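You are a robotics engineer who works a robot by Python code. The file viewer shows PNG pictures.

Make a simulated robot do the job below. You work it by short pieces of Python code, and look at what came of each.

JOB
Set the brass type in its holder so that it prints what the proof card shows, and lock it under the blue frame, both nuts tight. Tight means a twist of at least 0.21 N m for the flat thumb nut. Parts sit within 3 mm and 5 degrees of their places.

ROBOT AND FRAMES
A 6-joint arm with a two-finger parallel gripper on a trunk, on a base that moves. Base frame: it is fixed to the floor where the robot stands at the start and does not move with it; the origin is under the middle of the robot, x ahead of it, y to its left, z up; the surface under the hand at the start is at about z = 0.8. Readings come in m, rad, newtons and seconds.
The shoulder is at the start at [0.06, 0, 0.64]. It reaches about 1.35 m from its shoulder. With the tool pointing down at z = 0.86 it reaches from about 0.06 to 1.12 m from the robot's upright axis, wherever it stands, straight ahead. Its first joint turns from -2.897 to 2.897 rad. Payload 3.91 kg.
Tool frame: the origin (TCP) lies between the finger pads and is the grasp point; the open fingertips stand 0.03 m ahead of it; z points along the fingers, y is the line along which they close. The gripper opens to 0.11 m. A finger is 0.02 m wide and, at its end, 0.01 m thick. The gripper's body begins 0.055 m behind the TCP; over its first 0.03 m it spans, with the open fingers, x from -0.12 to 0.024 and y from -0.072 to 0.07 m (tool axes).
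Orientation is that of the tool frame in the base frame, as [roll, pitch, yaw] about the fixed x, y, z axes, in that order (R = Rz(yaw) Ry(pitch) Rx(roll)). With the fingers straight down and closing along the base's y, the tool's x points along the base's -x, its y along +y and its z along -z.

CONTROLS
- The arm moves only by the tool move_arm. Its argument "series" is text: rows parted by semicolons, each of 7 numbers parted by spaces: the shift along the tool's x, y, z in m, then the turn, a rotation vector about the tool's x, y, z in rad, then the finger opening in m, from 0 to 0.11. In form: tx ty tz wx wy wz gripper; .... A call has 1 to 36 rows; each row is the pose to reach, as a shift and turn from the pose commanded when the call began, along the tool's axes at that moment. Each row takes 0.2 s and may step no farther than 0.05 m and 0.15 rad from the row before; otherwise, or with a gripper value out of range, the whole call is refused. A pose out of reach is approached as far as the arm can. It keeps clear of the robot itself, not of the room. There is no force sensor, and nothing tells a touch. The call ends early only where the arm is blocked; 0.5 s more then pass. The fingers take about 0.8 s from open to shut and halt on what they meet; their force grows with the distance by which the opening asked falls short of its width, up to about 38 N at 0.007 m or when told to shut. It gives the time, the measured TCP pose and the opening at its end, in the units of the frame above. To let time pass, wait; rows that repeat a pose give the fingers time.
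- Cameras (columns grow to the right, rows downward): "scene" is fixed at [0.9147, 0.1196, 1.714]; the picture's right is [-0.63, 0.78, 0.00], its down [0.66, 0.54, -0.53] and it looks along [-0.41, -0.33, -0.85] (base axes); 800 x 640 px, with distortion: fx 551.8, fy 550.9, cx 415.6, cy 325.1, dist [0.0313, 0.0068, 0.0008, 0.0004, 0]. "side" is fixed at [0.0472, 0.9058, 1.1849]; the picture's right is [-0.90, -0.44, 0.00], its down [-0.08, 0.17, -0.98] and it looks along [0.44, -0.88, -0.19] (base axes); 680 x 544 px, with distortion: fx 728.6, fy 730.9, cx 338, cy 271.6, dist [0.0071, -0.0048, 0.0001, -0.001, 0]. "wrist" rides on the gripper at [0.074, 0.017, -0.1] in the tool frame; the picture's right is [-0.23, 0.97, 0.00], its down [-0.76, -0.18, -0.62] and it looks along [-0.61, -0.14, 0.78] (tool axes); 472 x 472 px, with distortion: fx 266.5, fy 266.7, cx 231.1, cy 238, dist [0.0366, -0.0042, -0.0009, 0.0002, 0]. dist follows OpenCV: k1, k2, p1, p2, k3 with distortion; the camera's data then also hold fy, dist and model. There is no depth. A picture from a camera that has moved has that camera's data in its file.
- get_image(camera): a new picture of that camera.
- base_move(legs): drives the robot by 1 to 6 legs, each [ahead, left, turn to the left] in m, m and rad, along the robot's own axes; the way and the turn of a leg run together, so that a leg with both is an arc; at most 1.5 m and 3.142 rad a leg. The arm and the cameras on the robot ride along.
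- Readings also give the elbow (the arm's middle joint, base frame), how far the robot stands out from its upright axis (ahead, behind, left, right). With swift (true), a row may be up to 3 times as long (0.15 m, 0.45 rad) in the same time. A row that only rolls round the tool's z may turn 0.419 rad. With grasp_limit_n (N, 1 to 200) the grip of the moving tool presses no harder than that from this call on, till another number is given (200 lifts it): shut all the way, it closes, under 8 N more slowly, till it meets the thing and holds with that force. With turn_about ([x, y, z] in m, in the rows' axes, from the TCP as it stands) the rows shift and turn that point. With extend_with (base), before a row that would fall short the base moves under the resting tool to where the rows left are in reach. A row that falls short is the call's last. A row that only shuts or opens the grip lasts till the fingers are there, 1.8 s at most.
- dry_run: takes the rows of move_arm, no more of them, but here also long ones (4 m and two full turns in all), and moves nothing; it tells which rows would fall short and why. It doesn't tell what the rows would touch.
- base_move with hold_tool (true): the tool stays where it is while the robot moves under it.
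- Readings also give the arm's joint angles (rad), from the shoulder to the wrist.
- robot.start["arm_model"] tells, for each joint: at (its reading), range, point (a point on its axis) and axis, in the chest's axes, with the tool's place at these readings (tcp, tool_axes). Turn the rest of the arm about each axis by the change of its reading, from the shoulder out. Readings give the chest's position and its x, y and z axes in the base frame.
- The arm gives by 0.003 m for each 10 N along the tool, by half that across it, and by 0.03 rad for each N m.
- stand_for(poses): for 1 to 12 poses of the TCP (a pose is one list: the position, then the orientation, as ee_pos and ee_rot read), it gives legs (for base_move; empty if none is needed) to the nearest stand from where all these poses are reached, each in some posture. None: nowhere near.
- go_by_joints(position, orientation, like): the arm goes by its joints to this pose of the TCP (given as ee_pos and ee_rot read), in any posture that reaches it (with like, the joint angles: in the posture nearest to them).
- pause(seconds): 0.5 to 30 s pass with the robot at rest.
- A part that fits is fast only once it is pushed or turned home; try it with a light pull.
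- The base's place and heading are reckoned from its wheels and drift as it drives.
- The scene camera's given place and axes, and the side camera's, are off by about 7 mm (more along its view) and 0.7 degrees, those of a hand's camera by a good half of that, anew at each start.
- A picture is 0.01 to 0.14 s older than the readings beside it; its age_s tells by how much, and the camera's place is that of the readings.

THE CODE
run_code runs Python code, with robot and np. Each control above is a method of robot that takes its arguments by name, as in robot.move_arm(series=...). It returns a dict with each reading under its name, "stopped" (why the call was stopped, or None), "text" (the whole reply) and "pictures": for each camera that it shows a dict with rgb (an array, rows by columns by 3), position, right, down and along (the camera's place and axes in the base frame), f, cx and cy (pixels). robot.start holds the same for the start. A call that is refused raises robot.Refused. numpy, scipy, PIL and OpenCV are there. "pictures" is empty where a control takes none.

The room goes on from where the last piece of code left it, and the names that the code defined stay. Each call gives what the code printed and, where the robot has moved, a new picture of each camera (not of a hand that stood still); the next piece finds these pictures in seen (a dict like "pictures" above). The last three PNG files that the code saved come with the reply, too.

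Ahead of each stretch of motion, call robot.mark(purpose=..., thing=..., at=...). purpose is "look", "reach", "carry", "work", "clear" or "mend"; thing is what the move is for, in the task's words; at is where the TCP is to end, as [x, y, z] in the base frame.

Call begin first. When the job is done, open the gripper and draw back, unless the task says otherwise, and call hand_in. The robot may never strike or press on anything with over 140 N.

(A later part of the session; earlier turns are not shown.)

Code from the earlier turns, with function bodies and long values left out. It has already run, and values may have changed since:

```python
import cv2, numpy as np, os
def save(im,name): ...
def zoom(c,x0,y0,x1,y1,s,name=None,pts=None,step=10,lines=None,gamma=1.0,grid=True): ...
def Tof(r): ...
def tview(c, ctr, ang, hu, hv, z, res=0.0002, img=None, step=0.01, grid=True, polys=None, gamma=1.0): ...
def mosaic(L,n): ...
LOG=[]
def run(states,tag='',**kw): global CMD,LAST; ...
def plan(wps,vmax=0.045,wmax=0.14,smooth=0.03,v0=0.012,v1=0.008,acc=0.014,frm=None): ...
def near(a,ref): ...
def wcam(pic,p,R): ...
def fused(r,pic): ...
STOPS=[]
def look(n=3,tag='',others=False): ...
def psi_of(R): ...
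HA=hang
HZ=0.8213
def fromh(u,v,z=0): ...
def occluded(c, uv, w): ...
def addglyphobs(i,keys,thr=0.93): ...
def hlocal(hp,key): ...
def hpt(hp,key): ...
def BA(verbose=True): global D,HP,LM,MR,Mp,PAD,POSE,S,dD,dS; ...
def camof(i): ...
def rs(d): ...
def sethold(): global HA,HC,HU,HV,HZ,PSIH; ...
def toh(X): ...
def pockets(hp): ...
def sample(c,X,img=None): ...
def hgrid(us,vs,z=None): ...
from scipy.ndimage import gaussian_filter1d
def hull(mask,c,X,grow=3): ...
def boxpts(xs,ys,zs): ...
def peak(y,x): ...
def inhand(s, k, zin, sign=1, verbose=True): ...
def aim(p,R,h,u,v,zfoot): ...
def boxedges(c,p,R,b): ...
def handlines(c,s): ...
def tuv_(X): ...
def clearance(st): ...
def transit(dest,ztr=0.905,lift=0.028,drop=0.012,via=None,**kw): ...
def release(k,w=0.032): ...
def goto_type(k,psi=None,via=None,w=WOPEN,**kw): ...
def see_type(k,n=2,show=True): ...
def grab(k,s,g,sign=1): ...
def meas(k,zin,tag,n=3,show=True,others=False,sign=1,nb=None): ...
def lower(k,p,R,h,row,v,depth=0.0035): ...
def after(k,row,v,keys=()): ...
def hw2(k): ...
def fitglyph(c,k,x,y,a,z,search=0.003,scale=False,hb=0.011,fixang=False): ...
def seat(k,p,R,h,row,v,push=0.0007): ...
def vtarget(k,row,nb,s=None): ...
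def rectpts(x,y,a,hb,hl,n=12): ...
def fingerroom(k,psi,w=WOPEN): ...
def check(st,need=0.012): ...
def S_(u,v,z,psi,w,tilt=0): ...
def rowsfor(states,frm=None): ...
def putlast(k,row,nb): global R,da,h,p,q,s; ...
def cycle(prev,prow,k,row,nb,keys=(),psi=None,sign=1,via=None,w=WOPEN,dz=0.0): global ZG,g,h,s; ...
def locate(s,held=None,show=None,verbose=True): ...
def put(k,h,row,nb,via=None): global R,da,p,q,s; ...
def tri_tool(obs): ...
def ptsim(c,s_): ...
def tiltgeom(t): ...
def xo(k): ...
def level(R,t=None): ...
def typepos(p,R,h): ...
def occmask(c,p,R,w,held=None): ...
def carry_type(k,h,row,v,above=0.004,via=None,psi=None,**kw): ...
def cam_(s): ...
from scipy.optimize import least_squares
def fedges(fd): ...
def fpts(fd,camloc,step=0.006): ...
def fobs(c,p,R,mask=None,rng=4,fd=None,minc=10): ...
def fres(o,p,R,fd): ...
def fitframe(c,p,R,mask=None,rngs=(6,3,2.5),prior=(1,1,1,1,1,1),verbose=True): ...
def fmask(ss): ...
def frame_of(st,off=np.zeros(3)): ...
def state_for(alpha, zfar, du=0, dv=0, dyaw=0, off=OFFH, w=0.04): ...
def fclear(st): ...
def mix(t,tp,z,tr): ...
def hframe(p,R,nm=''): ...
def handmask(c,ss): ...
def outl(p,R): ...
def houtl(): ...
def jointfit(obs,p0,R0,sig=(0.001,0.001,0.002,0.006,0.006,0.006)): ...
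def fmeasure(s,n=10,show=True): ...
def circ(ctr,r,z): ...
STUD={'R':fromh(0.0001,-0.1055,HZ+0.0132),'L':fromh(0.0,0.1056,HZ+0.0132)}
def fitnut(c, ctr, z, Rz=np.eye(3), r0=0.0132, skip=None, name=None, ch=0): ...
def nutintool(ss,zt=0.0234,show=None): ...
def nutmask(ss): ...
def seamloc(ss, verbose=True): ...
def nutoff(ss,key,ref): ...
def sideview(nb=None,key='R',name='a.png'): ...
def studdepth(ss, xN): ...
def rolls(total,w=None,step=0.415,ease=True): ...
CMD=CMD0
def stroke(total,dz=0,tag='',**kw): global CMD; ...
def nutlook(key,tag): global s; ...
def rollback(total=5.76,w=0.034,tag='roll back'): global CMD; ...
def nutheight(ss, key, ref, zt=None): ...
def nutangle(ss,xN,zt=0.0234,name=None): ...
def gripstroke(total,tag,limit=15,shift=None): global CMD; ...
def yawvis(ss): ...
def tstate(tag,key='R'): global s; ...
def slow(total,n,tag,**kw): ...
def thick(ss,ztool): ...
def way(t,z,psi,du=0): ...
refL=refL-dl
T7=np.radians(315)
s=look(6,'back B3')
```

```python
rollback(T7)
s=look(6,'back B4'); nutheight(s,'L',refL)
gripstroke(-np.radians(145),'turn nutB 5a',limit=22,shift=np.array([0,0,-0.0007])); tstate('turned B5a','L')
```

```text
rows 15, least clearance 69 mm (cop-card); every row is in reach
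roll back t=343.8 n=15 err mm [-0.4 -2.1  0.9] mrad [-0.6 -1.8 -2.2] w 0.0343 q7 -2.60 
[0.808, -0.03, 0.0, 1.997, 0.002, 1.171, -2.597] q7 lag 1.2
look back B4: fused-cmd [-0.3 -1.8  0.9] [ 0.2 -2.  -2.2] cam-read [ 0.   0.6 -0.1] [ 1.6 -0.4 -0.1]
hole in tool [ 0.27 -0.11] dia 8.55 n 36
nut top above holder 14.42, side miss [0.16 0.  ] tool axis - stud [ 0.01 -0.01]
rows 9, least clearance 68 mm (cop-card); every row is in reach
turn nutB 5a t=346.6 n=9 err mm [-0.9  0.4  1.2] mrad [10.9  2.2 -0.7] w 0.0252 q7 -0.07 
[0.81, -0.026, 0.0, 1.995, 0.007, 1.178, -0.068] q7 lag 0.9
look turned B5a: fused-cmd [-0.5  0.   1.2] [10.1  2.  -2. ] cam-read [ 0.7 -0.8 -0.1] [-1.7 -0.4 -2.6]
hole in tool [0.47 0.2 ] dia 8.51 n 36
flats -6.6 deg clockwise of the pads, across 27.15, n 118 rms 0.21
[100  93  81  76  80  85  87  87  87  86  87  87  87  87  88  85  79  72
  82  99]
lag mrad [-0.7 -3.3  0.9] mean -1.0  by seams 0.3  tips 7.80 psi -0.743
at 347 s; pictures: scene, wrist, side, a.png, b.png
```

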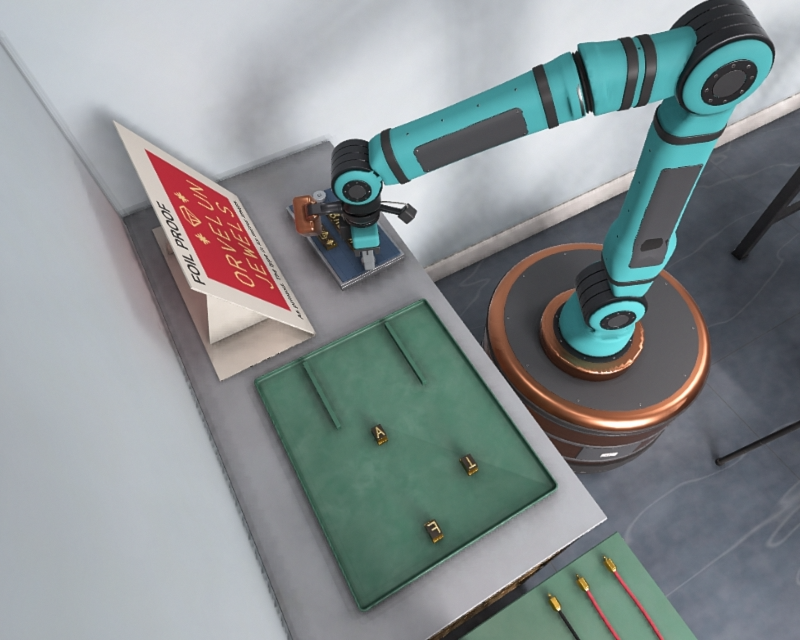

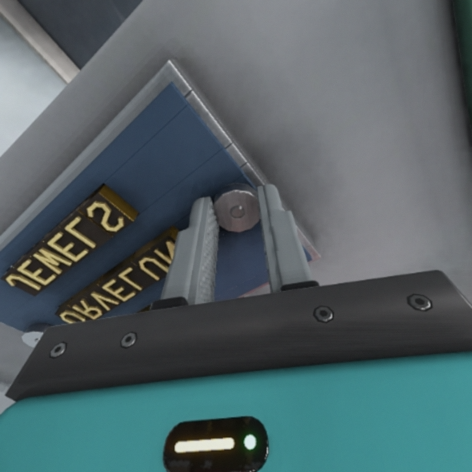

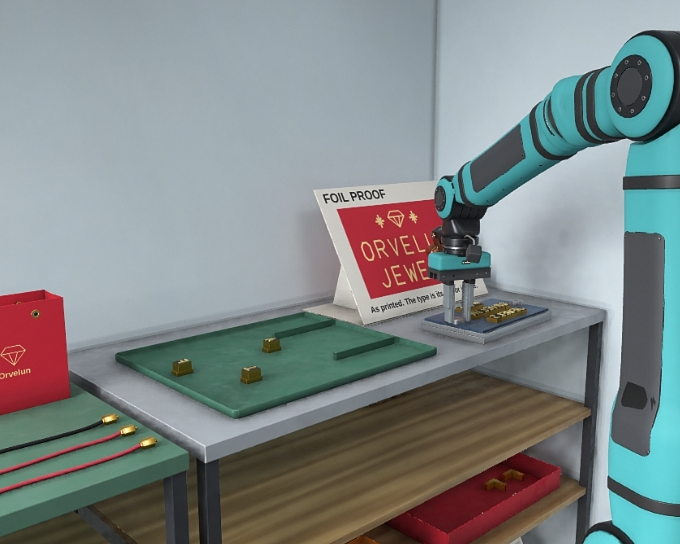

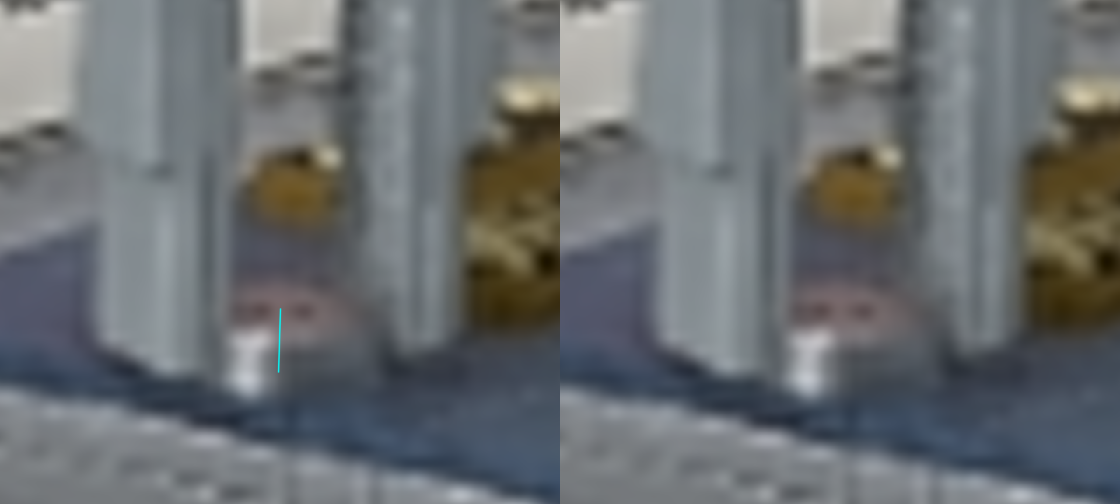

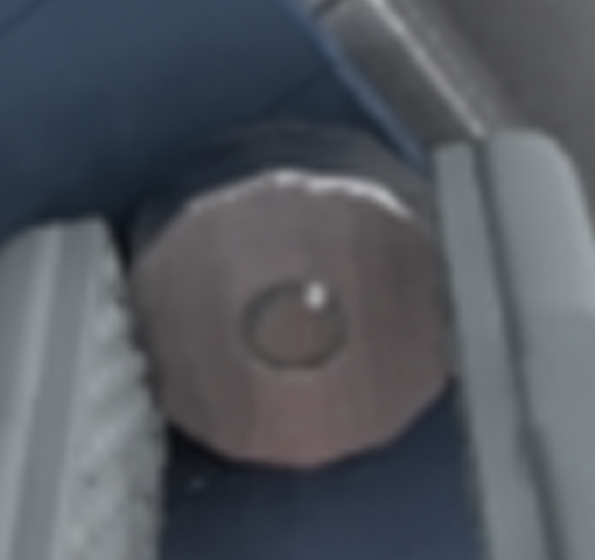

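```python
def quick(tag):
    global s
    s=look(6,tag); xN=nutintool(s); an=nutangle(s,xN); ja=LAST['joint angles']; l1=(near(psi_of(Tof(LAST)[1]),CMD[3])-CMD[3])*1e3
    lag=np.mean([l1,2*(near(psi_of(s['R']),CMD[3])-CMD[3])*1e3-l1,(-CMD[3]-ja[0]-ja[6])*1e3])
    print('   ==> psi %.1f deg lag %.1f seams %.1f width %.1f flats %.1f'%(np.degrees(CMD[3]),lag,yawvis(s),LAST['width']*1e3,np.degrees(an))); return lag,np.degrees(an)
for i in range(5):
    slow(-np.radians(16),3,'tighten B %d'%i); lag,an=quick('tight B%d'%i)
    if lag>4 or LAST['width']>0.0256 or abs(an+7)>2.5: break
sideview(None,'L'); save(zoom(s['w'],195,165,280,245,7,grid=False),'b.png')
```

```text
tighten B 0 t=347.6 n=3 err mm [-0.6  0.5  1.1] mrad [2.6 3.5 6.6] w 0.0252 q7 0.21 
look tight B0: fused-cmd [-0.2 -0.   0.9] [3.5 1.7 5.5] cam-read [ 0.8 -1.1 -0.5] [ 1.9 -3.6 -2.3]
hole in tool [0.77 0.09] dia 8.49 n 36
flats -8.5 deg clockwise of the pads, across 27.14, n 117 rms 0.15
   ==> psi -58.6 deg lag 6.4 seams 9.9 width 25.2 flats -8.5
at 348 s; pictures: scene, wrist, side, a.png, b.png
```

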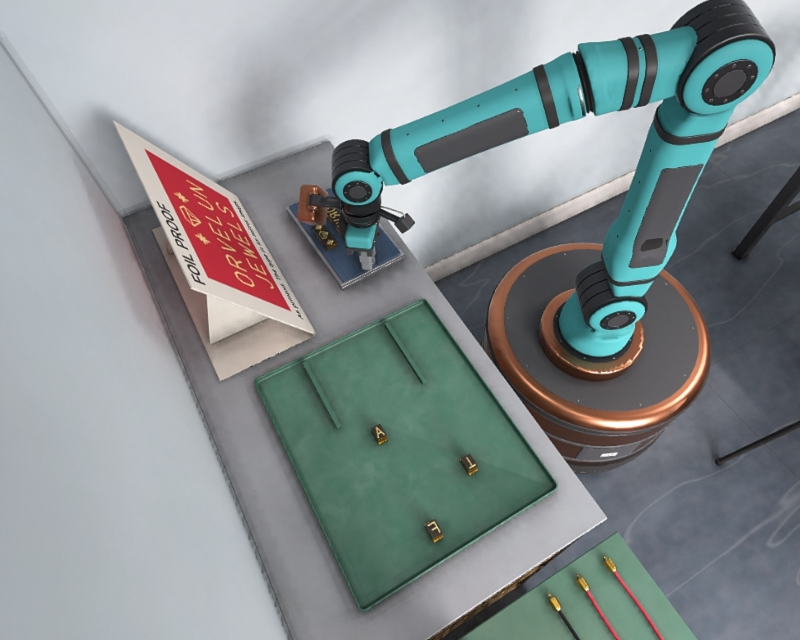

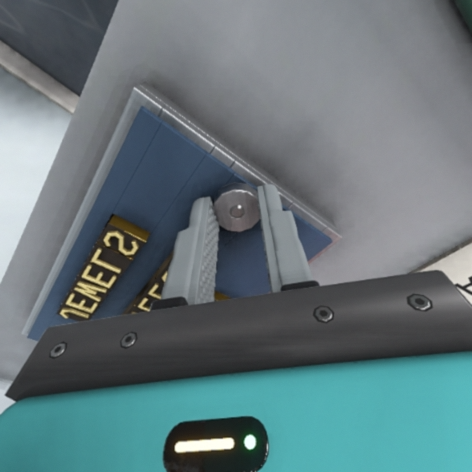

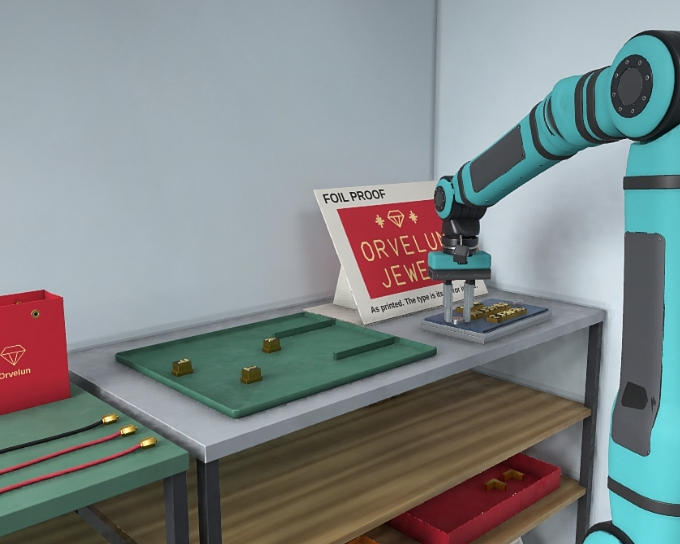

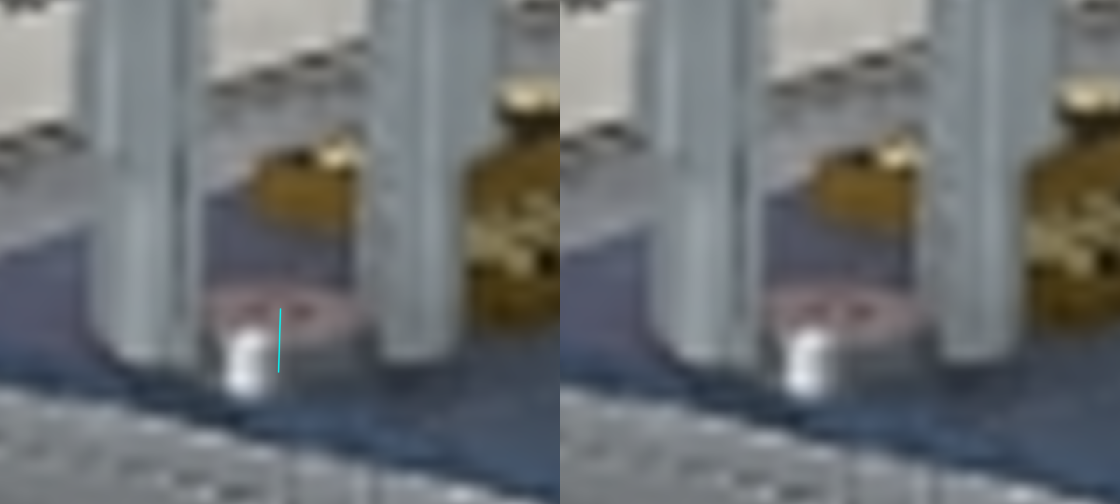

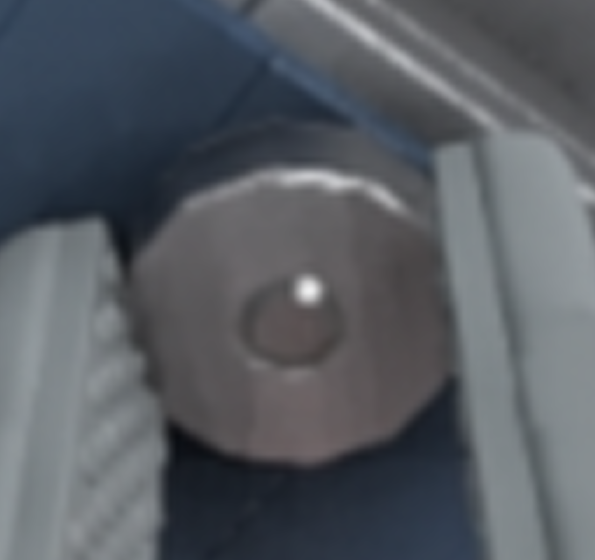

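```python
for i in range(1,4):
    slow(-np.radians(4),1,'tighten B %d'%i); lag,an=quick('tight B%d'%i)
    if an<-11: break
save(zoom(s['w'],195,165,280,245,7,grid=False),'b.png')
```

```text
tighten B 1 t=348.2 n=1 err mm [-0.4  0.2  1. ] mrad [3.7 3.7 6.4] w 0.0253 q7 0.28 
look tight B1: fused-cmd [-0.3 -0.3  1.2] [3.4 3.5 5.1] cam-read [ 0.  -0.9  0.4] [-0.6 -0.5 -2.7]
hole in tool [0.97 0.15] dia 8.58 n 36
flats -9.6 deg clockwise of the pads, across 27.21, n 117 rms 0.16
   ==> psi -62.6 deg lag 5.7 seams 8.5 width 25.3 flats -9.6
tighten B 2 t=349.1 n=1 err mm [ 0.1 -0.3 -0.1] mrad [6.1 0.9 4.2] w 0.026 q7 0.35 
look tight B2: fused-cmd [ 0.6 -1.   0.9] [5.4 0.7 3. ] cam-read [ 0.9 -1.4  1.8] [-1.5 -0.4 -2.4]
hole in tool [1.67 0.16] dia 8.54 n 36
flats -12.1 deg clockwise of the pads, across 27.16, n 118 rms 0.18
   ==> psi -66.6 deg lag 4.3 seams 8.1 width 26.0 flats -12.1
at 349 s; pictures: scene, wrist, side, b.png
```

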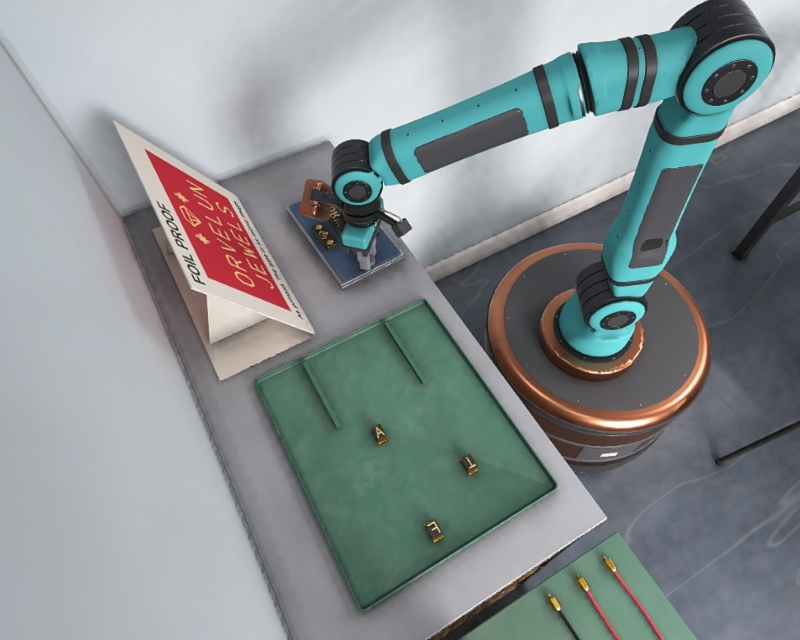

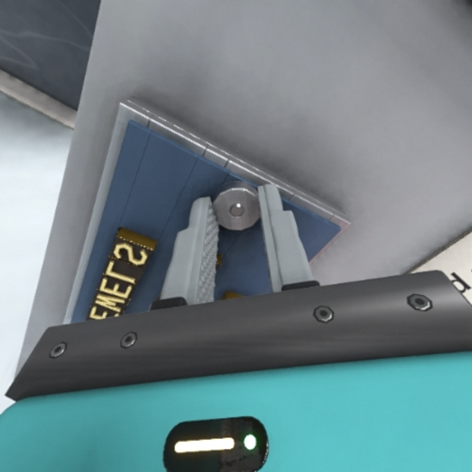

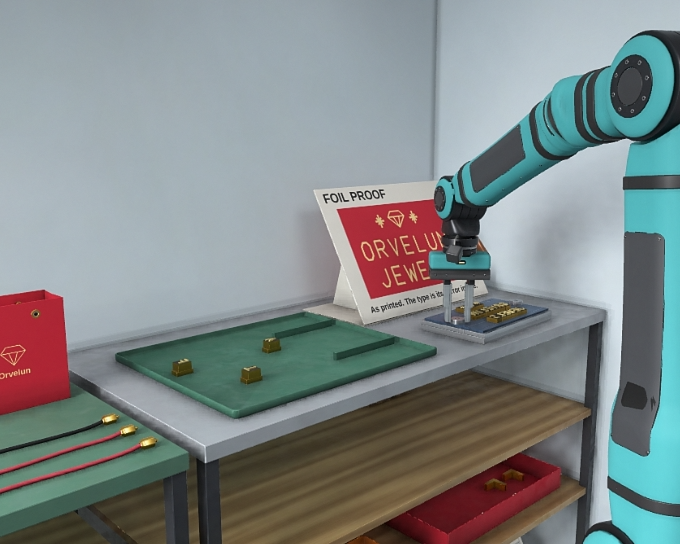

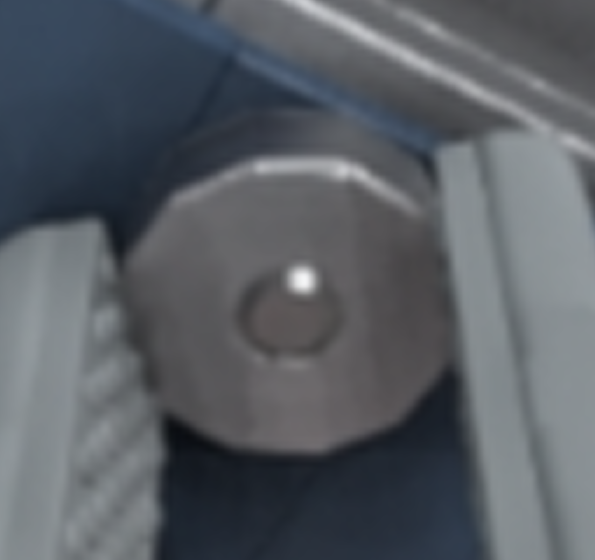

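```python
slow(-0.03,1,'tighten B 3',grasp_limit_n=28); quick('tight B3')
slow(-0.03,1,'tighten B 4',grasp_limit_n=200); quick('tight B4')
save(zoom(s['w'],195,165,280,245,7,grid=False),'b.png')
```

```text
tighten B 3 t=349.8 n=1 err mm [ 0.2 -0.5 -0.1] mrad [ 2.8 -1.7  8.2] w 0.0259 q7 0.38 
look tight B3: fused-cmd [ 0.1 -1.   0.9] [ 2.7 -1.2  7.5] cam-read [-0.2 -1.   1.9] [-0.3  0.9 -1.4]
hole in tool [1.93 0.14] dia 8.49 n 36
flats -15.0 deg clockwise of the pads, across 27.12, n 118 rms 0.13
   ==> psi -68.3 deg lag 8.0 seams 10.4 width 25.9 flats -15.0
tighten B 4 t=350.4 n=1 err mm [ 0.2 -0.6 -0.1] mrad [ 4.   0.8 12.2] w 0.0257 q7 0.40 
look tight B4: fused-cmd [ 0.1 -1.2  0.6] [ 3.4  0.4 13.4] cam-read [-0.3 -1.2  1.3] [-1.1 -1.   2.3]
hole in tool [1.91 0.09] dia 8.48 n 36
flats -15.0 deg clockwise of the pads, across 27.12, n 118 rms 0.14
   ==> psi -70.0 deg lag 14.2 seams 17.0 width 25.7 flats -15.0
at 350 s; pictures: scene, wrist, side, b.png
```

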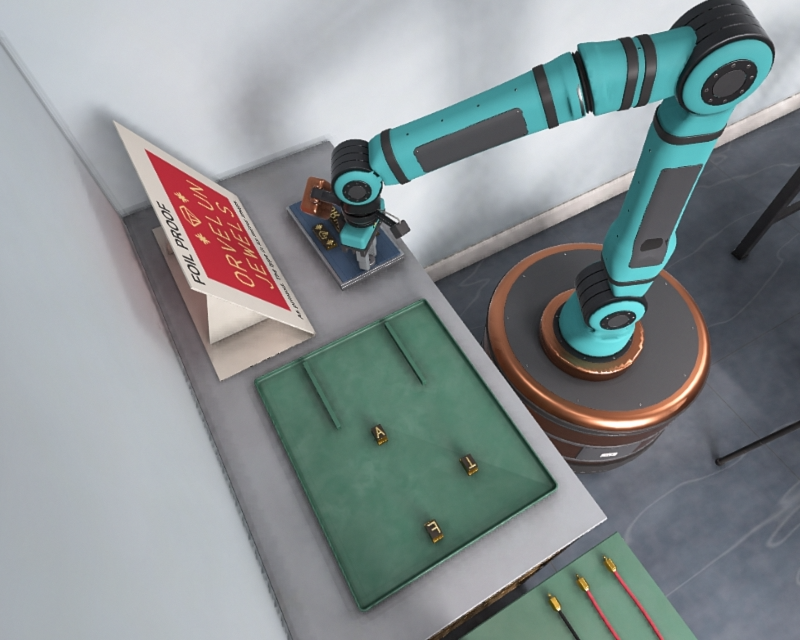

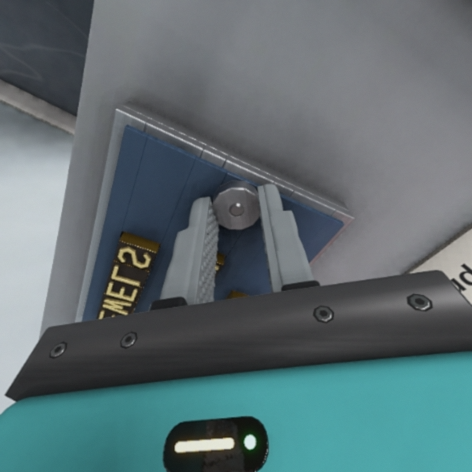

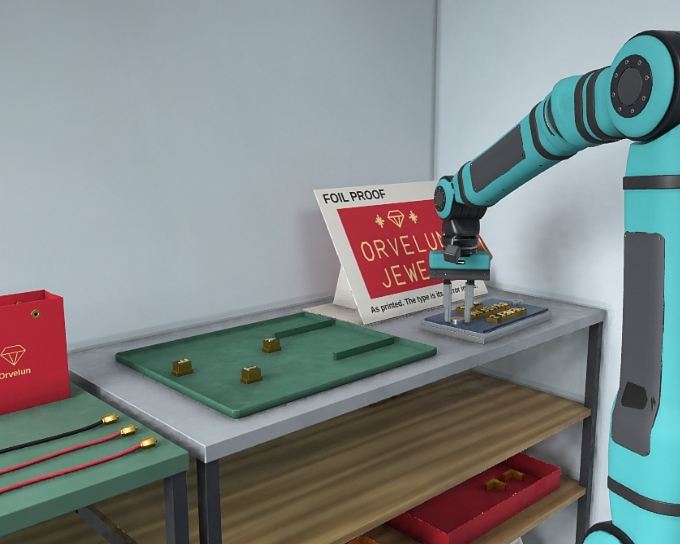

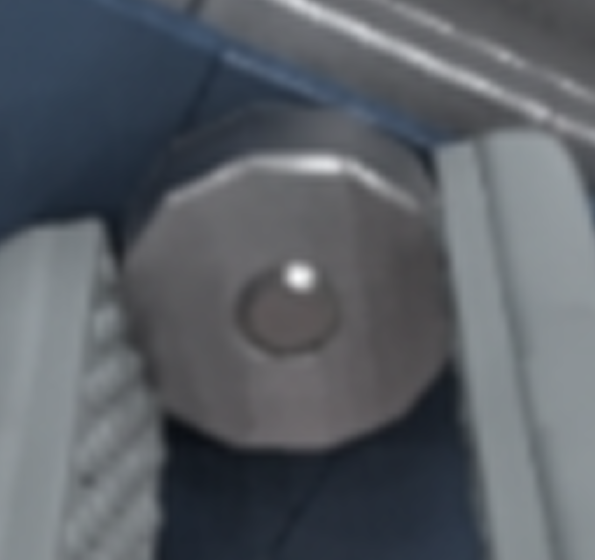

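```python
import io,contextlib
def ang12(ss,zt=0.0245):
    with contextlib.redirect_stdout(io.StringIO()): xN=nutintool(ss,zt=zt)
    c=wcam(ss['w'],np.zeros(3),np.eye(3)); im=c['rgb'].astype(np.float32).mean(2); rs=np.arange(0.012,0.0152,0.00004); out=[]
    for a0,a1 in((-48,48),(132,228)):
        A=np.radians(np.arange(a0,a1,1.)); r=[]
        for a in A:
            y=sample(c,(np.r_[xN,zt]+rs[:,None]*np.array([np.cos(a),np.sin(a),0]))[None],im)[0]; pk=peak(-gaussian_filter1d(y,4,order=1),rs); r.append(pk[0] if pk else np.nan)
        r=np.array(r); ok=~np.isnan(r); t_=(A-A.mean())[ok]; M=np.c_[np.cos(12*A[ok]),np.sin(12*A[ok]),np.vander(t_,4)]
        co=least_squares(lambda q:(M@q-r[ok])/5e-5,np.r_[0,0,0,0,0,0.0135],loss='soft_l1',x_scale=1e-4).x
        out+=[(np.degrees(np.arctan2(-co[1],-co[0]))/12),np.hypot(*co[:2])*1e3]
    return np.round(out,2)
for x in STOPS:
    if x['tag'].startswith('tight') or x['tag'] in('turned B5a',): print(x['tag'],'hand %.1f'%-np.degrees(near(psi_of(x['R']),x['cmd'][3])),ang12(x),x['width'])
save(mosaic([tview(cam_(x),STUD['L'],HA,0.018,0.018,HZ+0.0125,res=0.0001,grid=False,gamma=0.7) for x in STOPS[-6:]],3),'a.png')
```

```text
tight A1 hand 0.4 [ 12.59   0.14 -14.83   0.17] 0.0259
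tight A2 hand 7.3 [7.05 0.17 8.58 0.18] 0.0248
tight A3 hand 11.2 [7.67 0.16 7.97 0.14] 0.0248
tight A4 hand 22.6 [7.29 0.19 8.16 0.15] 0.025
tight A5 hand 45.6 [7.7  0.21 7.06 0.08] 0.0249
tight A6 hand 97.5 [4.39 0.16 4.58 0.14] 0.0255
tight A7 hand 99.2 [2.84 0.18 1.31 0.17] 0.0255
turned B5a hand 42.7 [-7.06  0.21 -8.08  0.19] 0.0252
tight B0 hand 58.3 [-7.78  0.16 -9.52  0.17] 0.0252
tight B1 hand 62.3 [-9.2   0.21 -8.79  0.18] 0.0253
tight B2 hand 66.4 [-14.54   0.12 -11.11   0.16] 0.026
tight B3 hand 67.9 [-14.64   0.18 -14.6    0.18] 0.0259
tight B4 hand 69.2 [-14.63   0.17 -14.65   0.17] 0.0257
at 350 s; pictures: a.png
```

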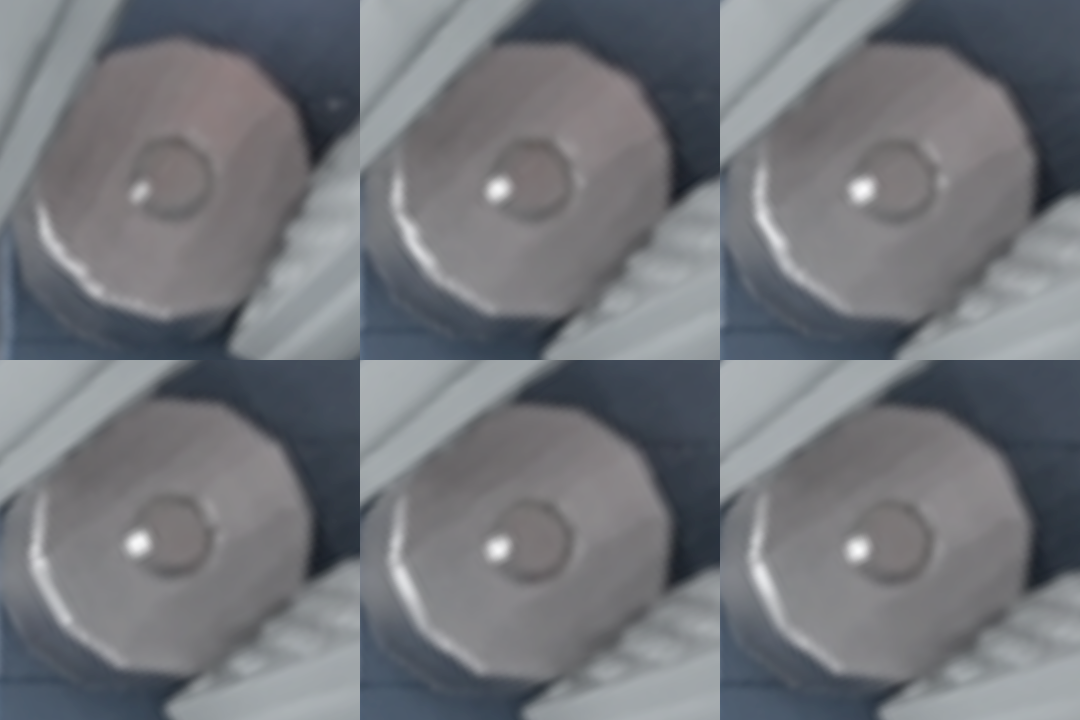

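```python
slow(-np.radians(3),2,'tighten B 5'); quick('tight B5'); print('hand %.1f'%-np.degrees(near(psi_of(s['R']),CMD[3])),ang12(s))
E=[]
for l in LOG:
    ja=l['r']['joint angles']; c_=l['cmd']
    if abs(c_[4])+abs(c_[5])<1e-6 and not l['tag'].startswith('tight'): E.append((near(psi_of(Tof(l['r'])[1]),c_[3])-c_[3])*1e3)
print(len(E),np.sort(E).round(1))
```

```text
tighten B 5 t=351.1 n=2 err mm [ 0.2 -0.6 -0.1] mrad [ 1.1 -0.3 12.6] w 0.0257 q7 0.45 
look tight B5: fused-cmd [ 0.2 -0.6  1.1] [ 1.9  0.6 12.4] cam-read [-0.  -0.   2.3] [ 1.6  1.7 -0.4]
hole in tool [1.93 0.08] dia 8.49 n 36
flats 14.9 deg clockwise of the pads, across 27.12, n 118 rms 0.14
   ==> psi -73.0 deg lag 13.0 seams 17.8 width 25.7 flats 14.9
hand 72.3 [-14.59   0.18  14.86   0.17]
151 [-7.2 -7.2 -6.  -5.6 -5.5 -5.  -5.  -4.8 -4.8 -4.2 -3.9 -3.7 -3.6 -3.6
 -3.6 -3.6 -3.6 -3.5 -3.5 -3.4 -3.4 -3.4 -3.4 -3.4 -3.4 -3.1 -3.1 -3.
 -2.9 -2.9 -2.8 -2.8 -2.8 -2.6 -2.6 -2.6 -2.4 -2.2 -2.1 -2.1 -2.1 -2.
 -2.  -1.9 -1.8 -1.6 -1.6 -1.6 -1.6 -1.6 -1.5 -1.5 -1.5 -1.5 -1.4 -1.4
 -1.4 -1.2 -1.2 -1.2 -1.2 -1.2 -1.  -1.  -0.7 -0.7 -0.7 -0.6 -0.4 -0.4
 -0.4 -0.3 -0.2 -0.2  0.   0.   0.1  0.1  0.3  0.3  0.4  0.4  0.4  0.6
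  0.6  0.6  0.6  0.6  0.7  0.7  0.8  0.8  0.8  0.9  1.   1.   1.1  1.2
  1.2  1.2  1.3  1.3  1.4  1.5  1.6  1.7  1.7  1.8  1.8  1.8  1.9  1.9
  2.   2.   2.   2.1  2.1  2.4  2.5  2.5  2.5  2.6  2.7  2.7  2.8  2.8
  2.8  2.8  3.1  3.4  3.5  3.5  3.5  3.5  3.6  3.7  3.7  3.8  3.8  4.1
  4.7  4.8  5.4  5.5  5.5  6.   6.1  6.6  6.9  7.   7.3]
at 351 s; pictures: scene, wrist, side
```

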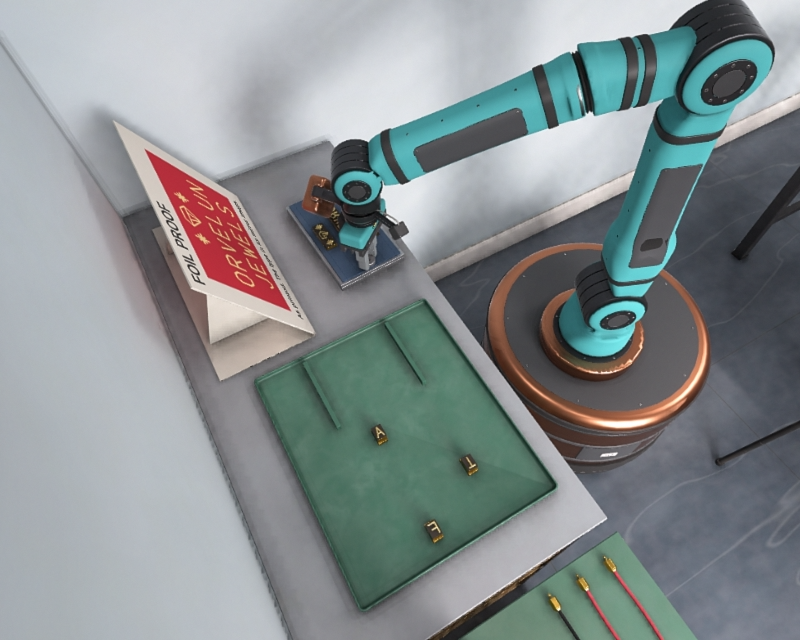

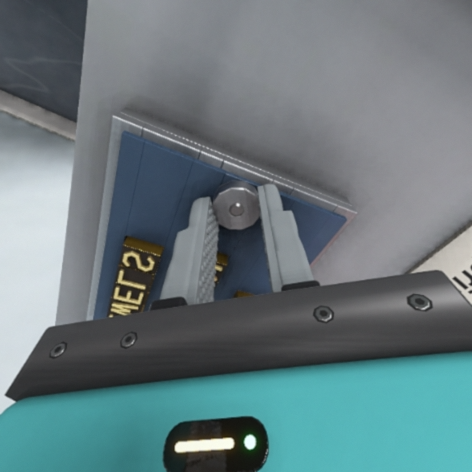

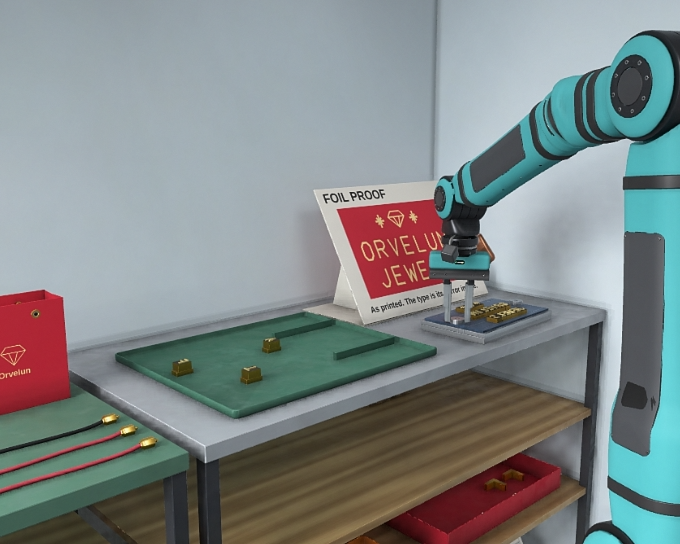

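```python
for i in range(6,9):
    slow(-np.radians(6),2,'tighten B %d'%i); lag,an=quick('tight B%d'%i); print('hand %.1f'%-np.degrees(near(psi_of(s['R']),CMD[3])),ang12(s))
    if lag>17.5 or (an%30)<12.5: break
```

```text
tighten B 6 t=351.9 n=2 err mm [-0.6 -1.6  0. ] mrad [-1.8 -1.  11.3] w 0.0264 q7 0.56 
look tight B6: fused-cmd [-0.2 -1.6  0.6] [-2.  -0.6  9.6] cam-read [ 0.7 -0.   1.2] [-0.3  0.7 -3.4]
hole in tool [2.22 0.08] dia 8.45 n 36
flats 9.8 deg clockwise of the pads, across 27.11, n 118 rms 0.21
   ==> psi -79.0 deg lag 10.0 seams 15.6 width 26.4 flats 9.8
hand 78.5 [10.36  0.2   7.82  0.17]
at 352 s; pictures: scene, wrist, side
```

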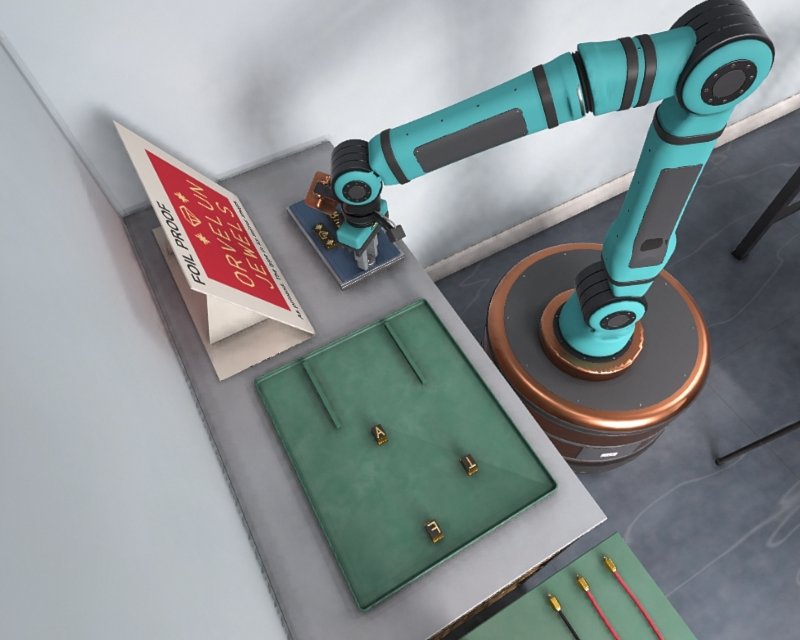

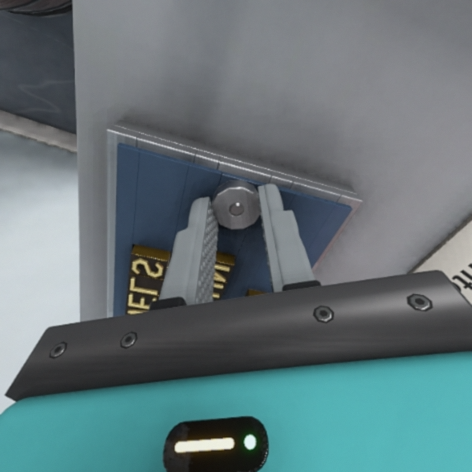

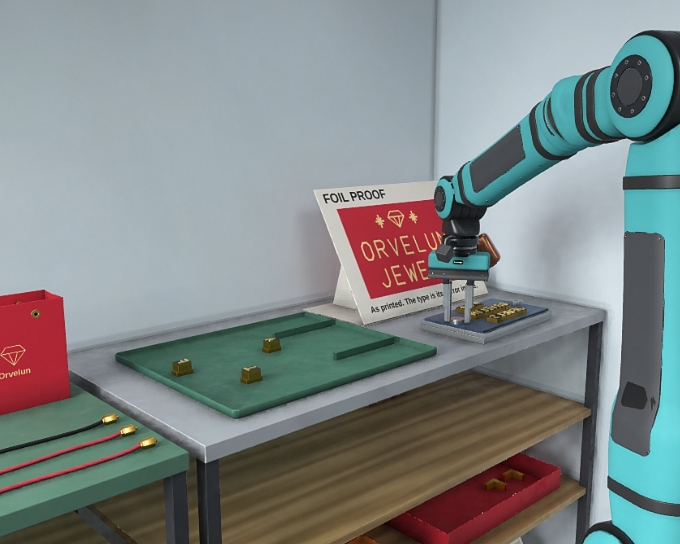

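```python
o_=CMD.copy(); o_[6]=0.032
g=o_.copy(); g[3]=-np.radians(66.7); g[2]-=0.0011
m=(o_+g)/2
run([o_,m,g],'square up B')
s=look(8,'square B'); xN=nutintool(s); nutangle(s,xN); print('hand %.1f'%-np.degrees(near(psi_of(s['R']),CMD[3])),ang12(s),'tips %.2f'%((s['p'][2]-0.03-HZ)*1e3))
sideview(None,'L'); save(zoom(s['w'],195,165,280,245,7,grid=False),'b.png')
```

```text
square up B t=353.2 n=3 err mm [-0.1 -1.2 -0.2] mrad [ 4.   3.4 -0.5] w 0.0324 q7 0.36 
look square B: fused-cmd [-0.  -0.9  0.3] [ 2.   3.5 -1.9] cam-read [0.  0.6 0.8] [-3.9  0.1 -3. ]
hole in tool [ 1.37 -0.26] dia 8.53 n 36
flats -7.3 deg clockwise of the pads, across 27.34, n 180 rms 0.21
hand 66.8 [-8.22  0.19 -7.4   0.23] tips 5.79
at 353 s; pictures: scene, wrist, side, a.png, b.png
```

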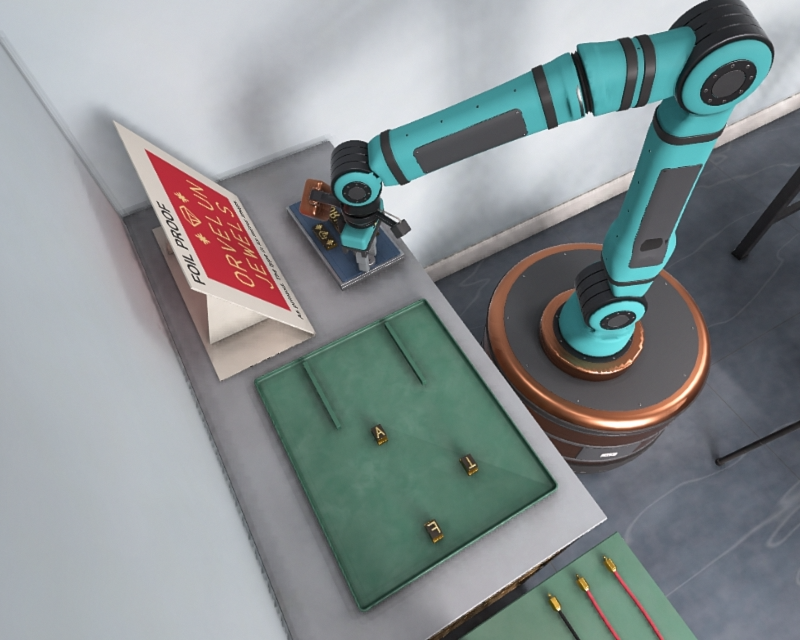

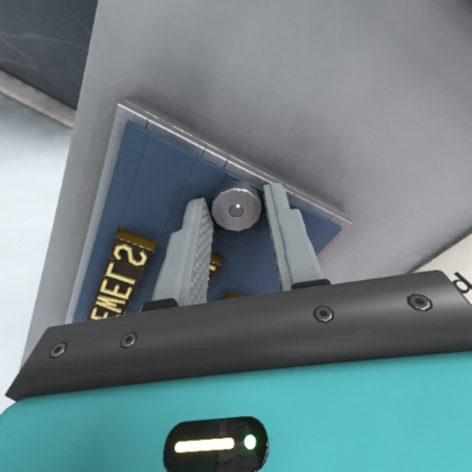

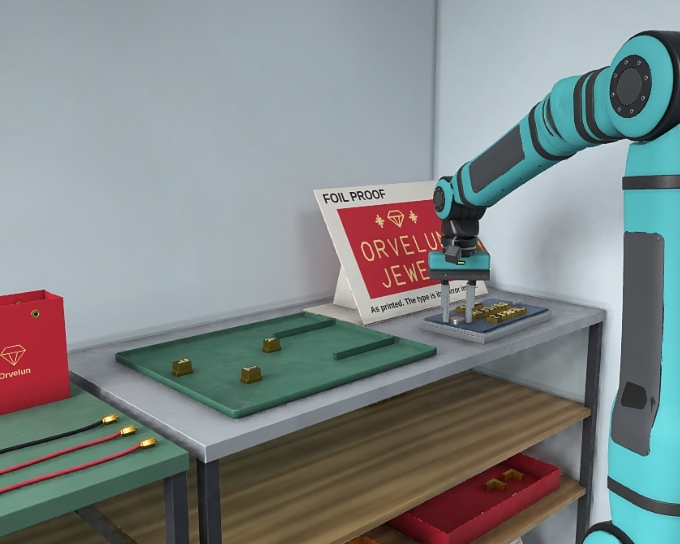

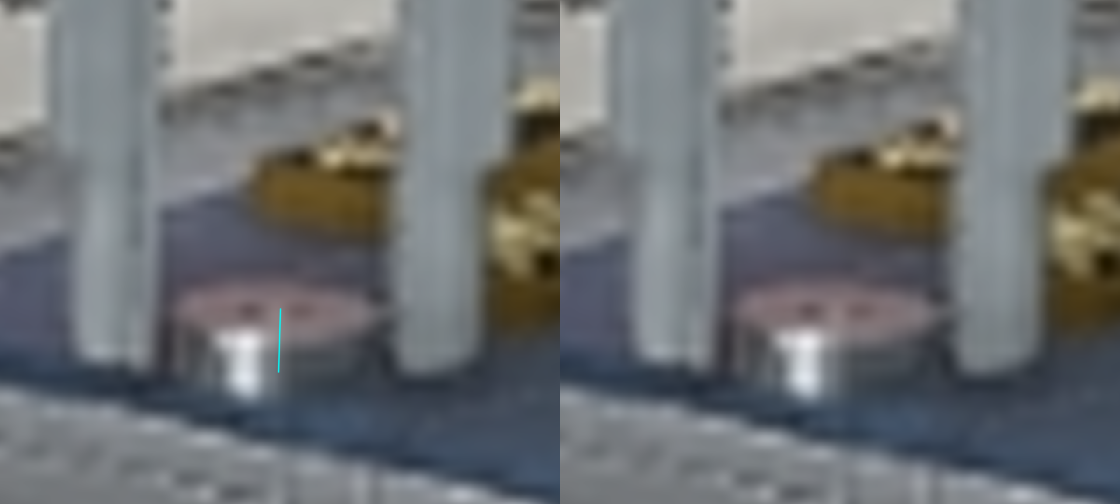

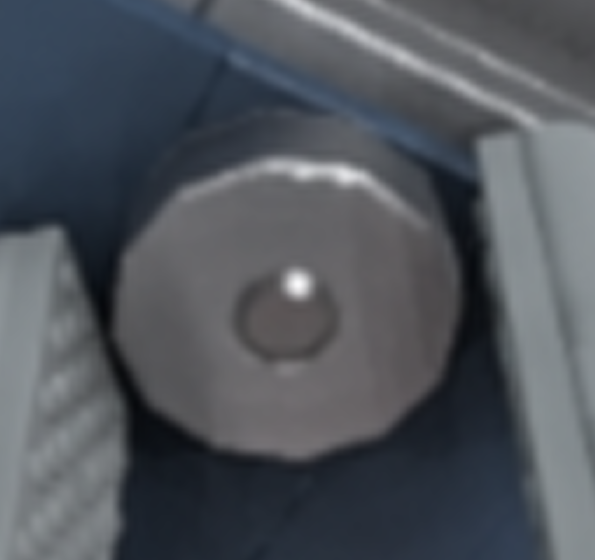

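```python
g=CMD.copy(); g[6]=0.0; st=[g]
for i in range(1,4): q=g.copy(); q[3]-=np.radians(7)*i/3; st.append(q)
run(st,'tighten B 7',grasp_limit_n=200); lag,an=quick('tight B7'); print('hand %.1f'%-np.degrees(near(psi_of(s['R']),CMD[3])),ang12(s))
```

```text
tighten B 7 t=354.7 n=4 err mm [-0.3  0.2  0.7] mrad [-1.5 -2.1 16.7] w 0.0253 q7 0.46 
look tight B7: fused-cmd [-0.5 -0.8  0.8] [-0.6 -2.5 15.5] cam-read [-0.6 -1.9  0.2] [ 1.7 -0.7 -2.4]
hole in tool [1.2  0.11] dia 8.55 n 36
flats -11.7 deg clockwise of the pads, across 27.26, n 118 rms 0.16
   ==> psi -73.7 deg lag 15.5 seams 19.7 width 25.3 flats -11.7
hand 72.8 [-12.82   0.15  -9.89   0.22]
at 355 s; pictures: scene, wrist, side
```

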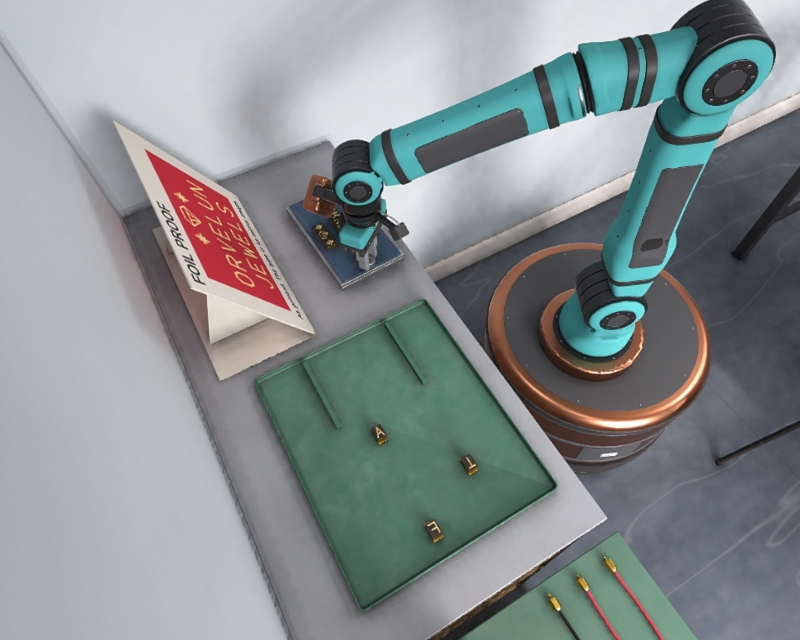

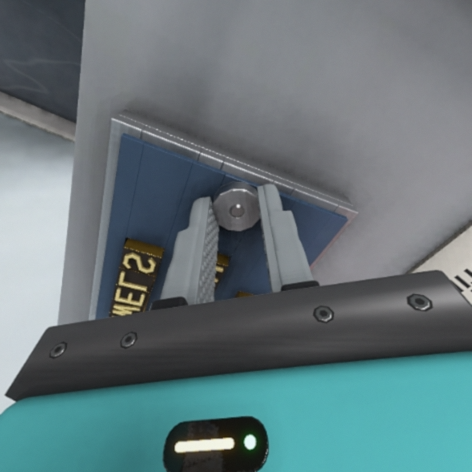

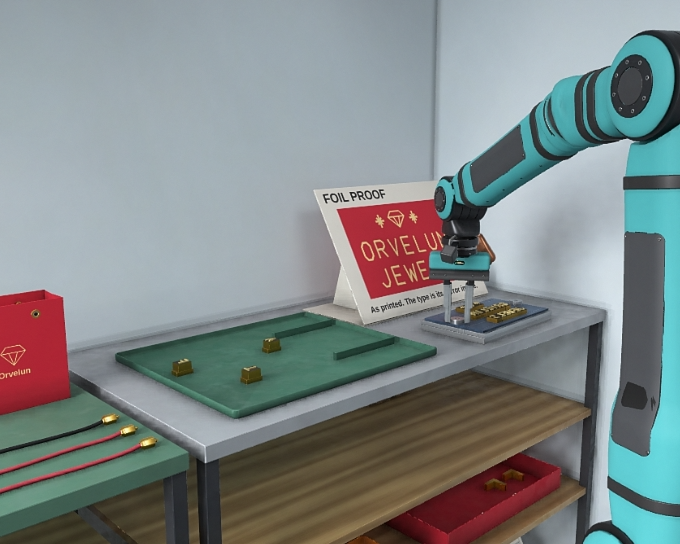

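```python
cA=[l for l in LOG if l['tag']=='tighten A 7'][0]['cmd'].copy()
o_=CMD.copy(); o_[6]=0.035
robot.mark(purpose='clear',thing='second thumb nut',at=[float(x) for x in o_[:3]+[0,0,0.025]])
run([o_],'release nutB'); print(LAST['joint angles'])
hA2=cA.copy(); hA2[3]=-np.radians(50.5); hA2[6]=0.036; hA2[2]=HZ+0.030+0.0165
a=CMD.copy(); a[2]+=0.020
b=a+(hA2-a)*0.12; b[2]=HZ+0.030+0.034
cc=a+(hA2-a)*0.9; cc[2]=HZ+0.030+0.034; cc[3]=hA2[3]
e=hA2.copy(); e[2]+=0.006
st=plan([a,b,cc,e,hA2],vmax=0.04,smooth=0.015,v0=0.008,v1=0.005,acc=0.012); check(st)
print(np.array([np.r_[toh(q[:3])[0,:2],q[2]-0.03-HZ] for q in st]).round(4)*1e3)
robot.mark(purpose='reach',thing='first thumb nut',at=[float(x) for x in cA[:3]])
run(st,'to nutA again')
s=look(8,'over nutA'); c=cam_(s); print('tips %.2f'%((s['p'][2]-0.03-HZ)*1e3))
zt=s['p'][2]-(HZ+0.0125); xN=nutintool(s,zt=zt) if False else None
save(tview(c,STUD['R'],CMD[3],0.025,0.03,HZ+0.0125,res=0.0001,step=0.005,gamma=0.7),'a.png')
C_,ap,an=fitnut(c,STUD['R'],HZ+0.0125,name='b.png'); print('nut - tcp',((C_-s['p'])*1e3).round(2),'flats cw of pads',-np.degrees((an-psi_of(s['R'])+np.pi/12)%(np.pi/6)-np.pi/12))
```

```text
release nutB t=355.2 n=1 err mm [-2.6 -1.3 -1.1] mrad [ 1.7 -2.2 -4.3] w 0.0356 q7 0.48 
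[0.81, -0.03, 0.0, 2.002, 0.003, 1.166, 0.478]
rows 10, least clearance 64 mm (cop-right wall); every row is in reach
[[ 1.000e-01  1.067e+02  1.250e+01]
 [ 1.000e-01  1.002e+02  2.740e+01]
 [ 0.000e+00  7.310e+01  3.400e+01]
 [ 0.000e+00  3.810e+01  3.400e+01]
 [-0.000e+00  3.100e+00  3.400e+01]
 [-1.000e-01 -3.200e+01  3.400e+01]
 [-1.000e-01 -6.700e+01  3.400e+01]
 [-1.000e-01 -9.160e+01  2.960e+01]
 [-2.000e-01 -1.032e+02  2.060e+01]
 [-2.000e-01 -1.047e+02  1.650e+01]]
to nutA again t=357.6 n=10 err mm [-1.2 -2.5  1. ] mrad [-0.7  4.  -2.2] w 0.0356 q7 -0.20 
look over nutA: fused-cmd [-0.7 -1.3  1.2] [ 0.   5.1 -3.4] cam-read [0.9 2.5 0.4] [ 1.5  2.  -2.3]
tips 17.69
nut n 90 rms 0.15 centre [ 0.37775 -0.60054  0.83253] across flats 27.31 flat at 18.5 deg
nut - tcp [ -0.69   1.02 -35.19] flats cw of pads -9.204139698495789
at 358 s; pictures: scene, wrist, side, a.png, b.png
```

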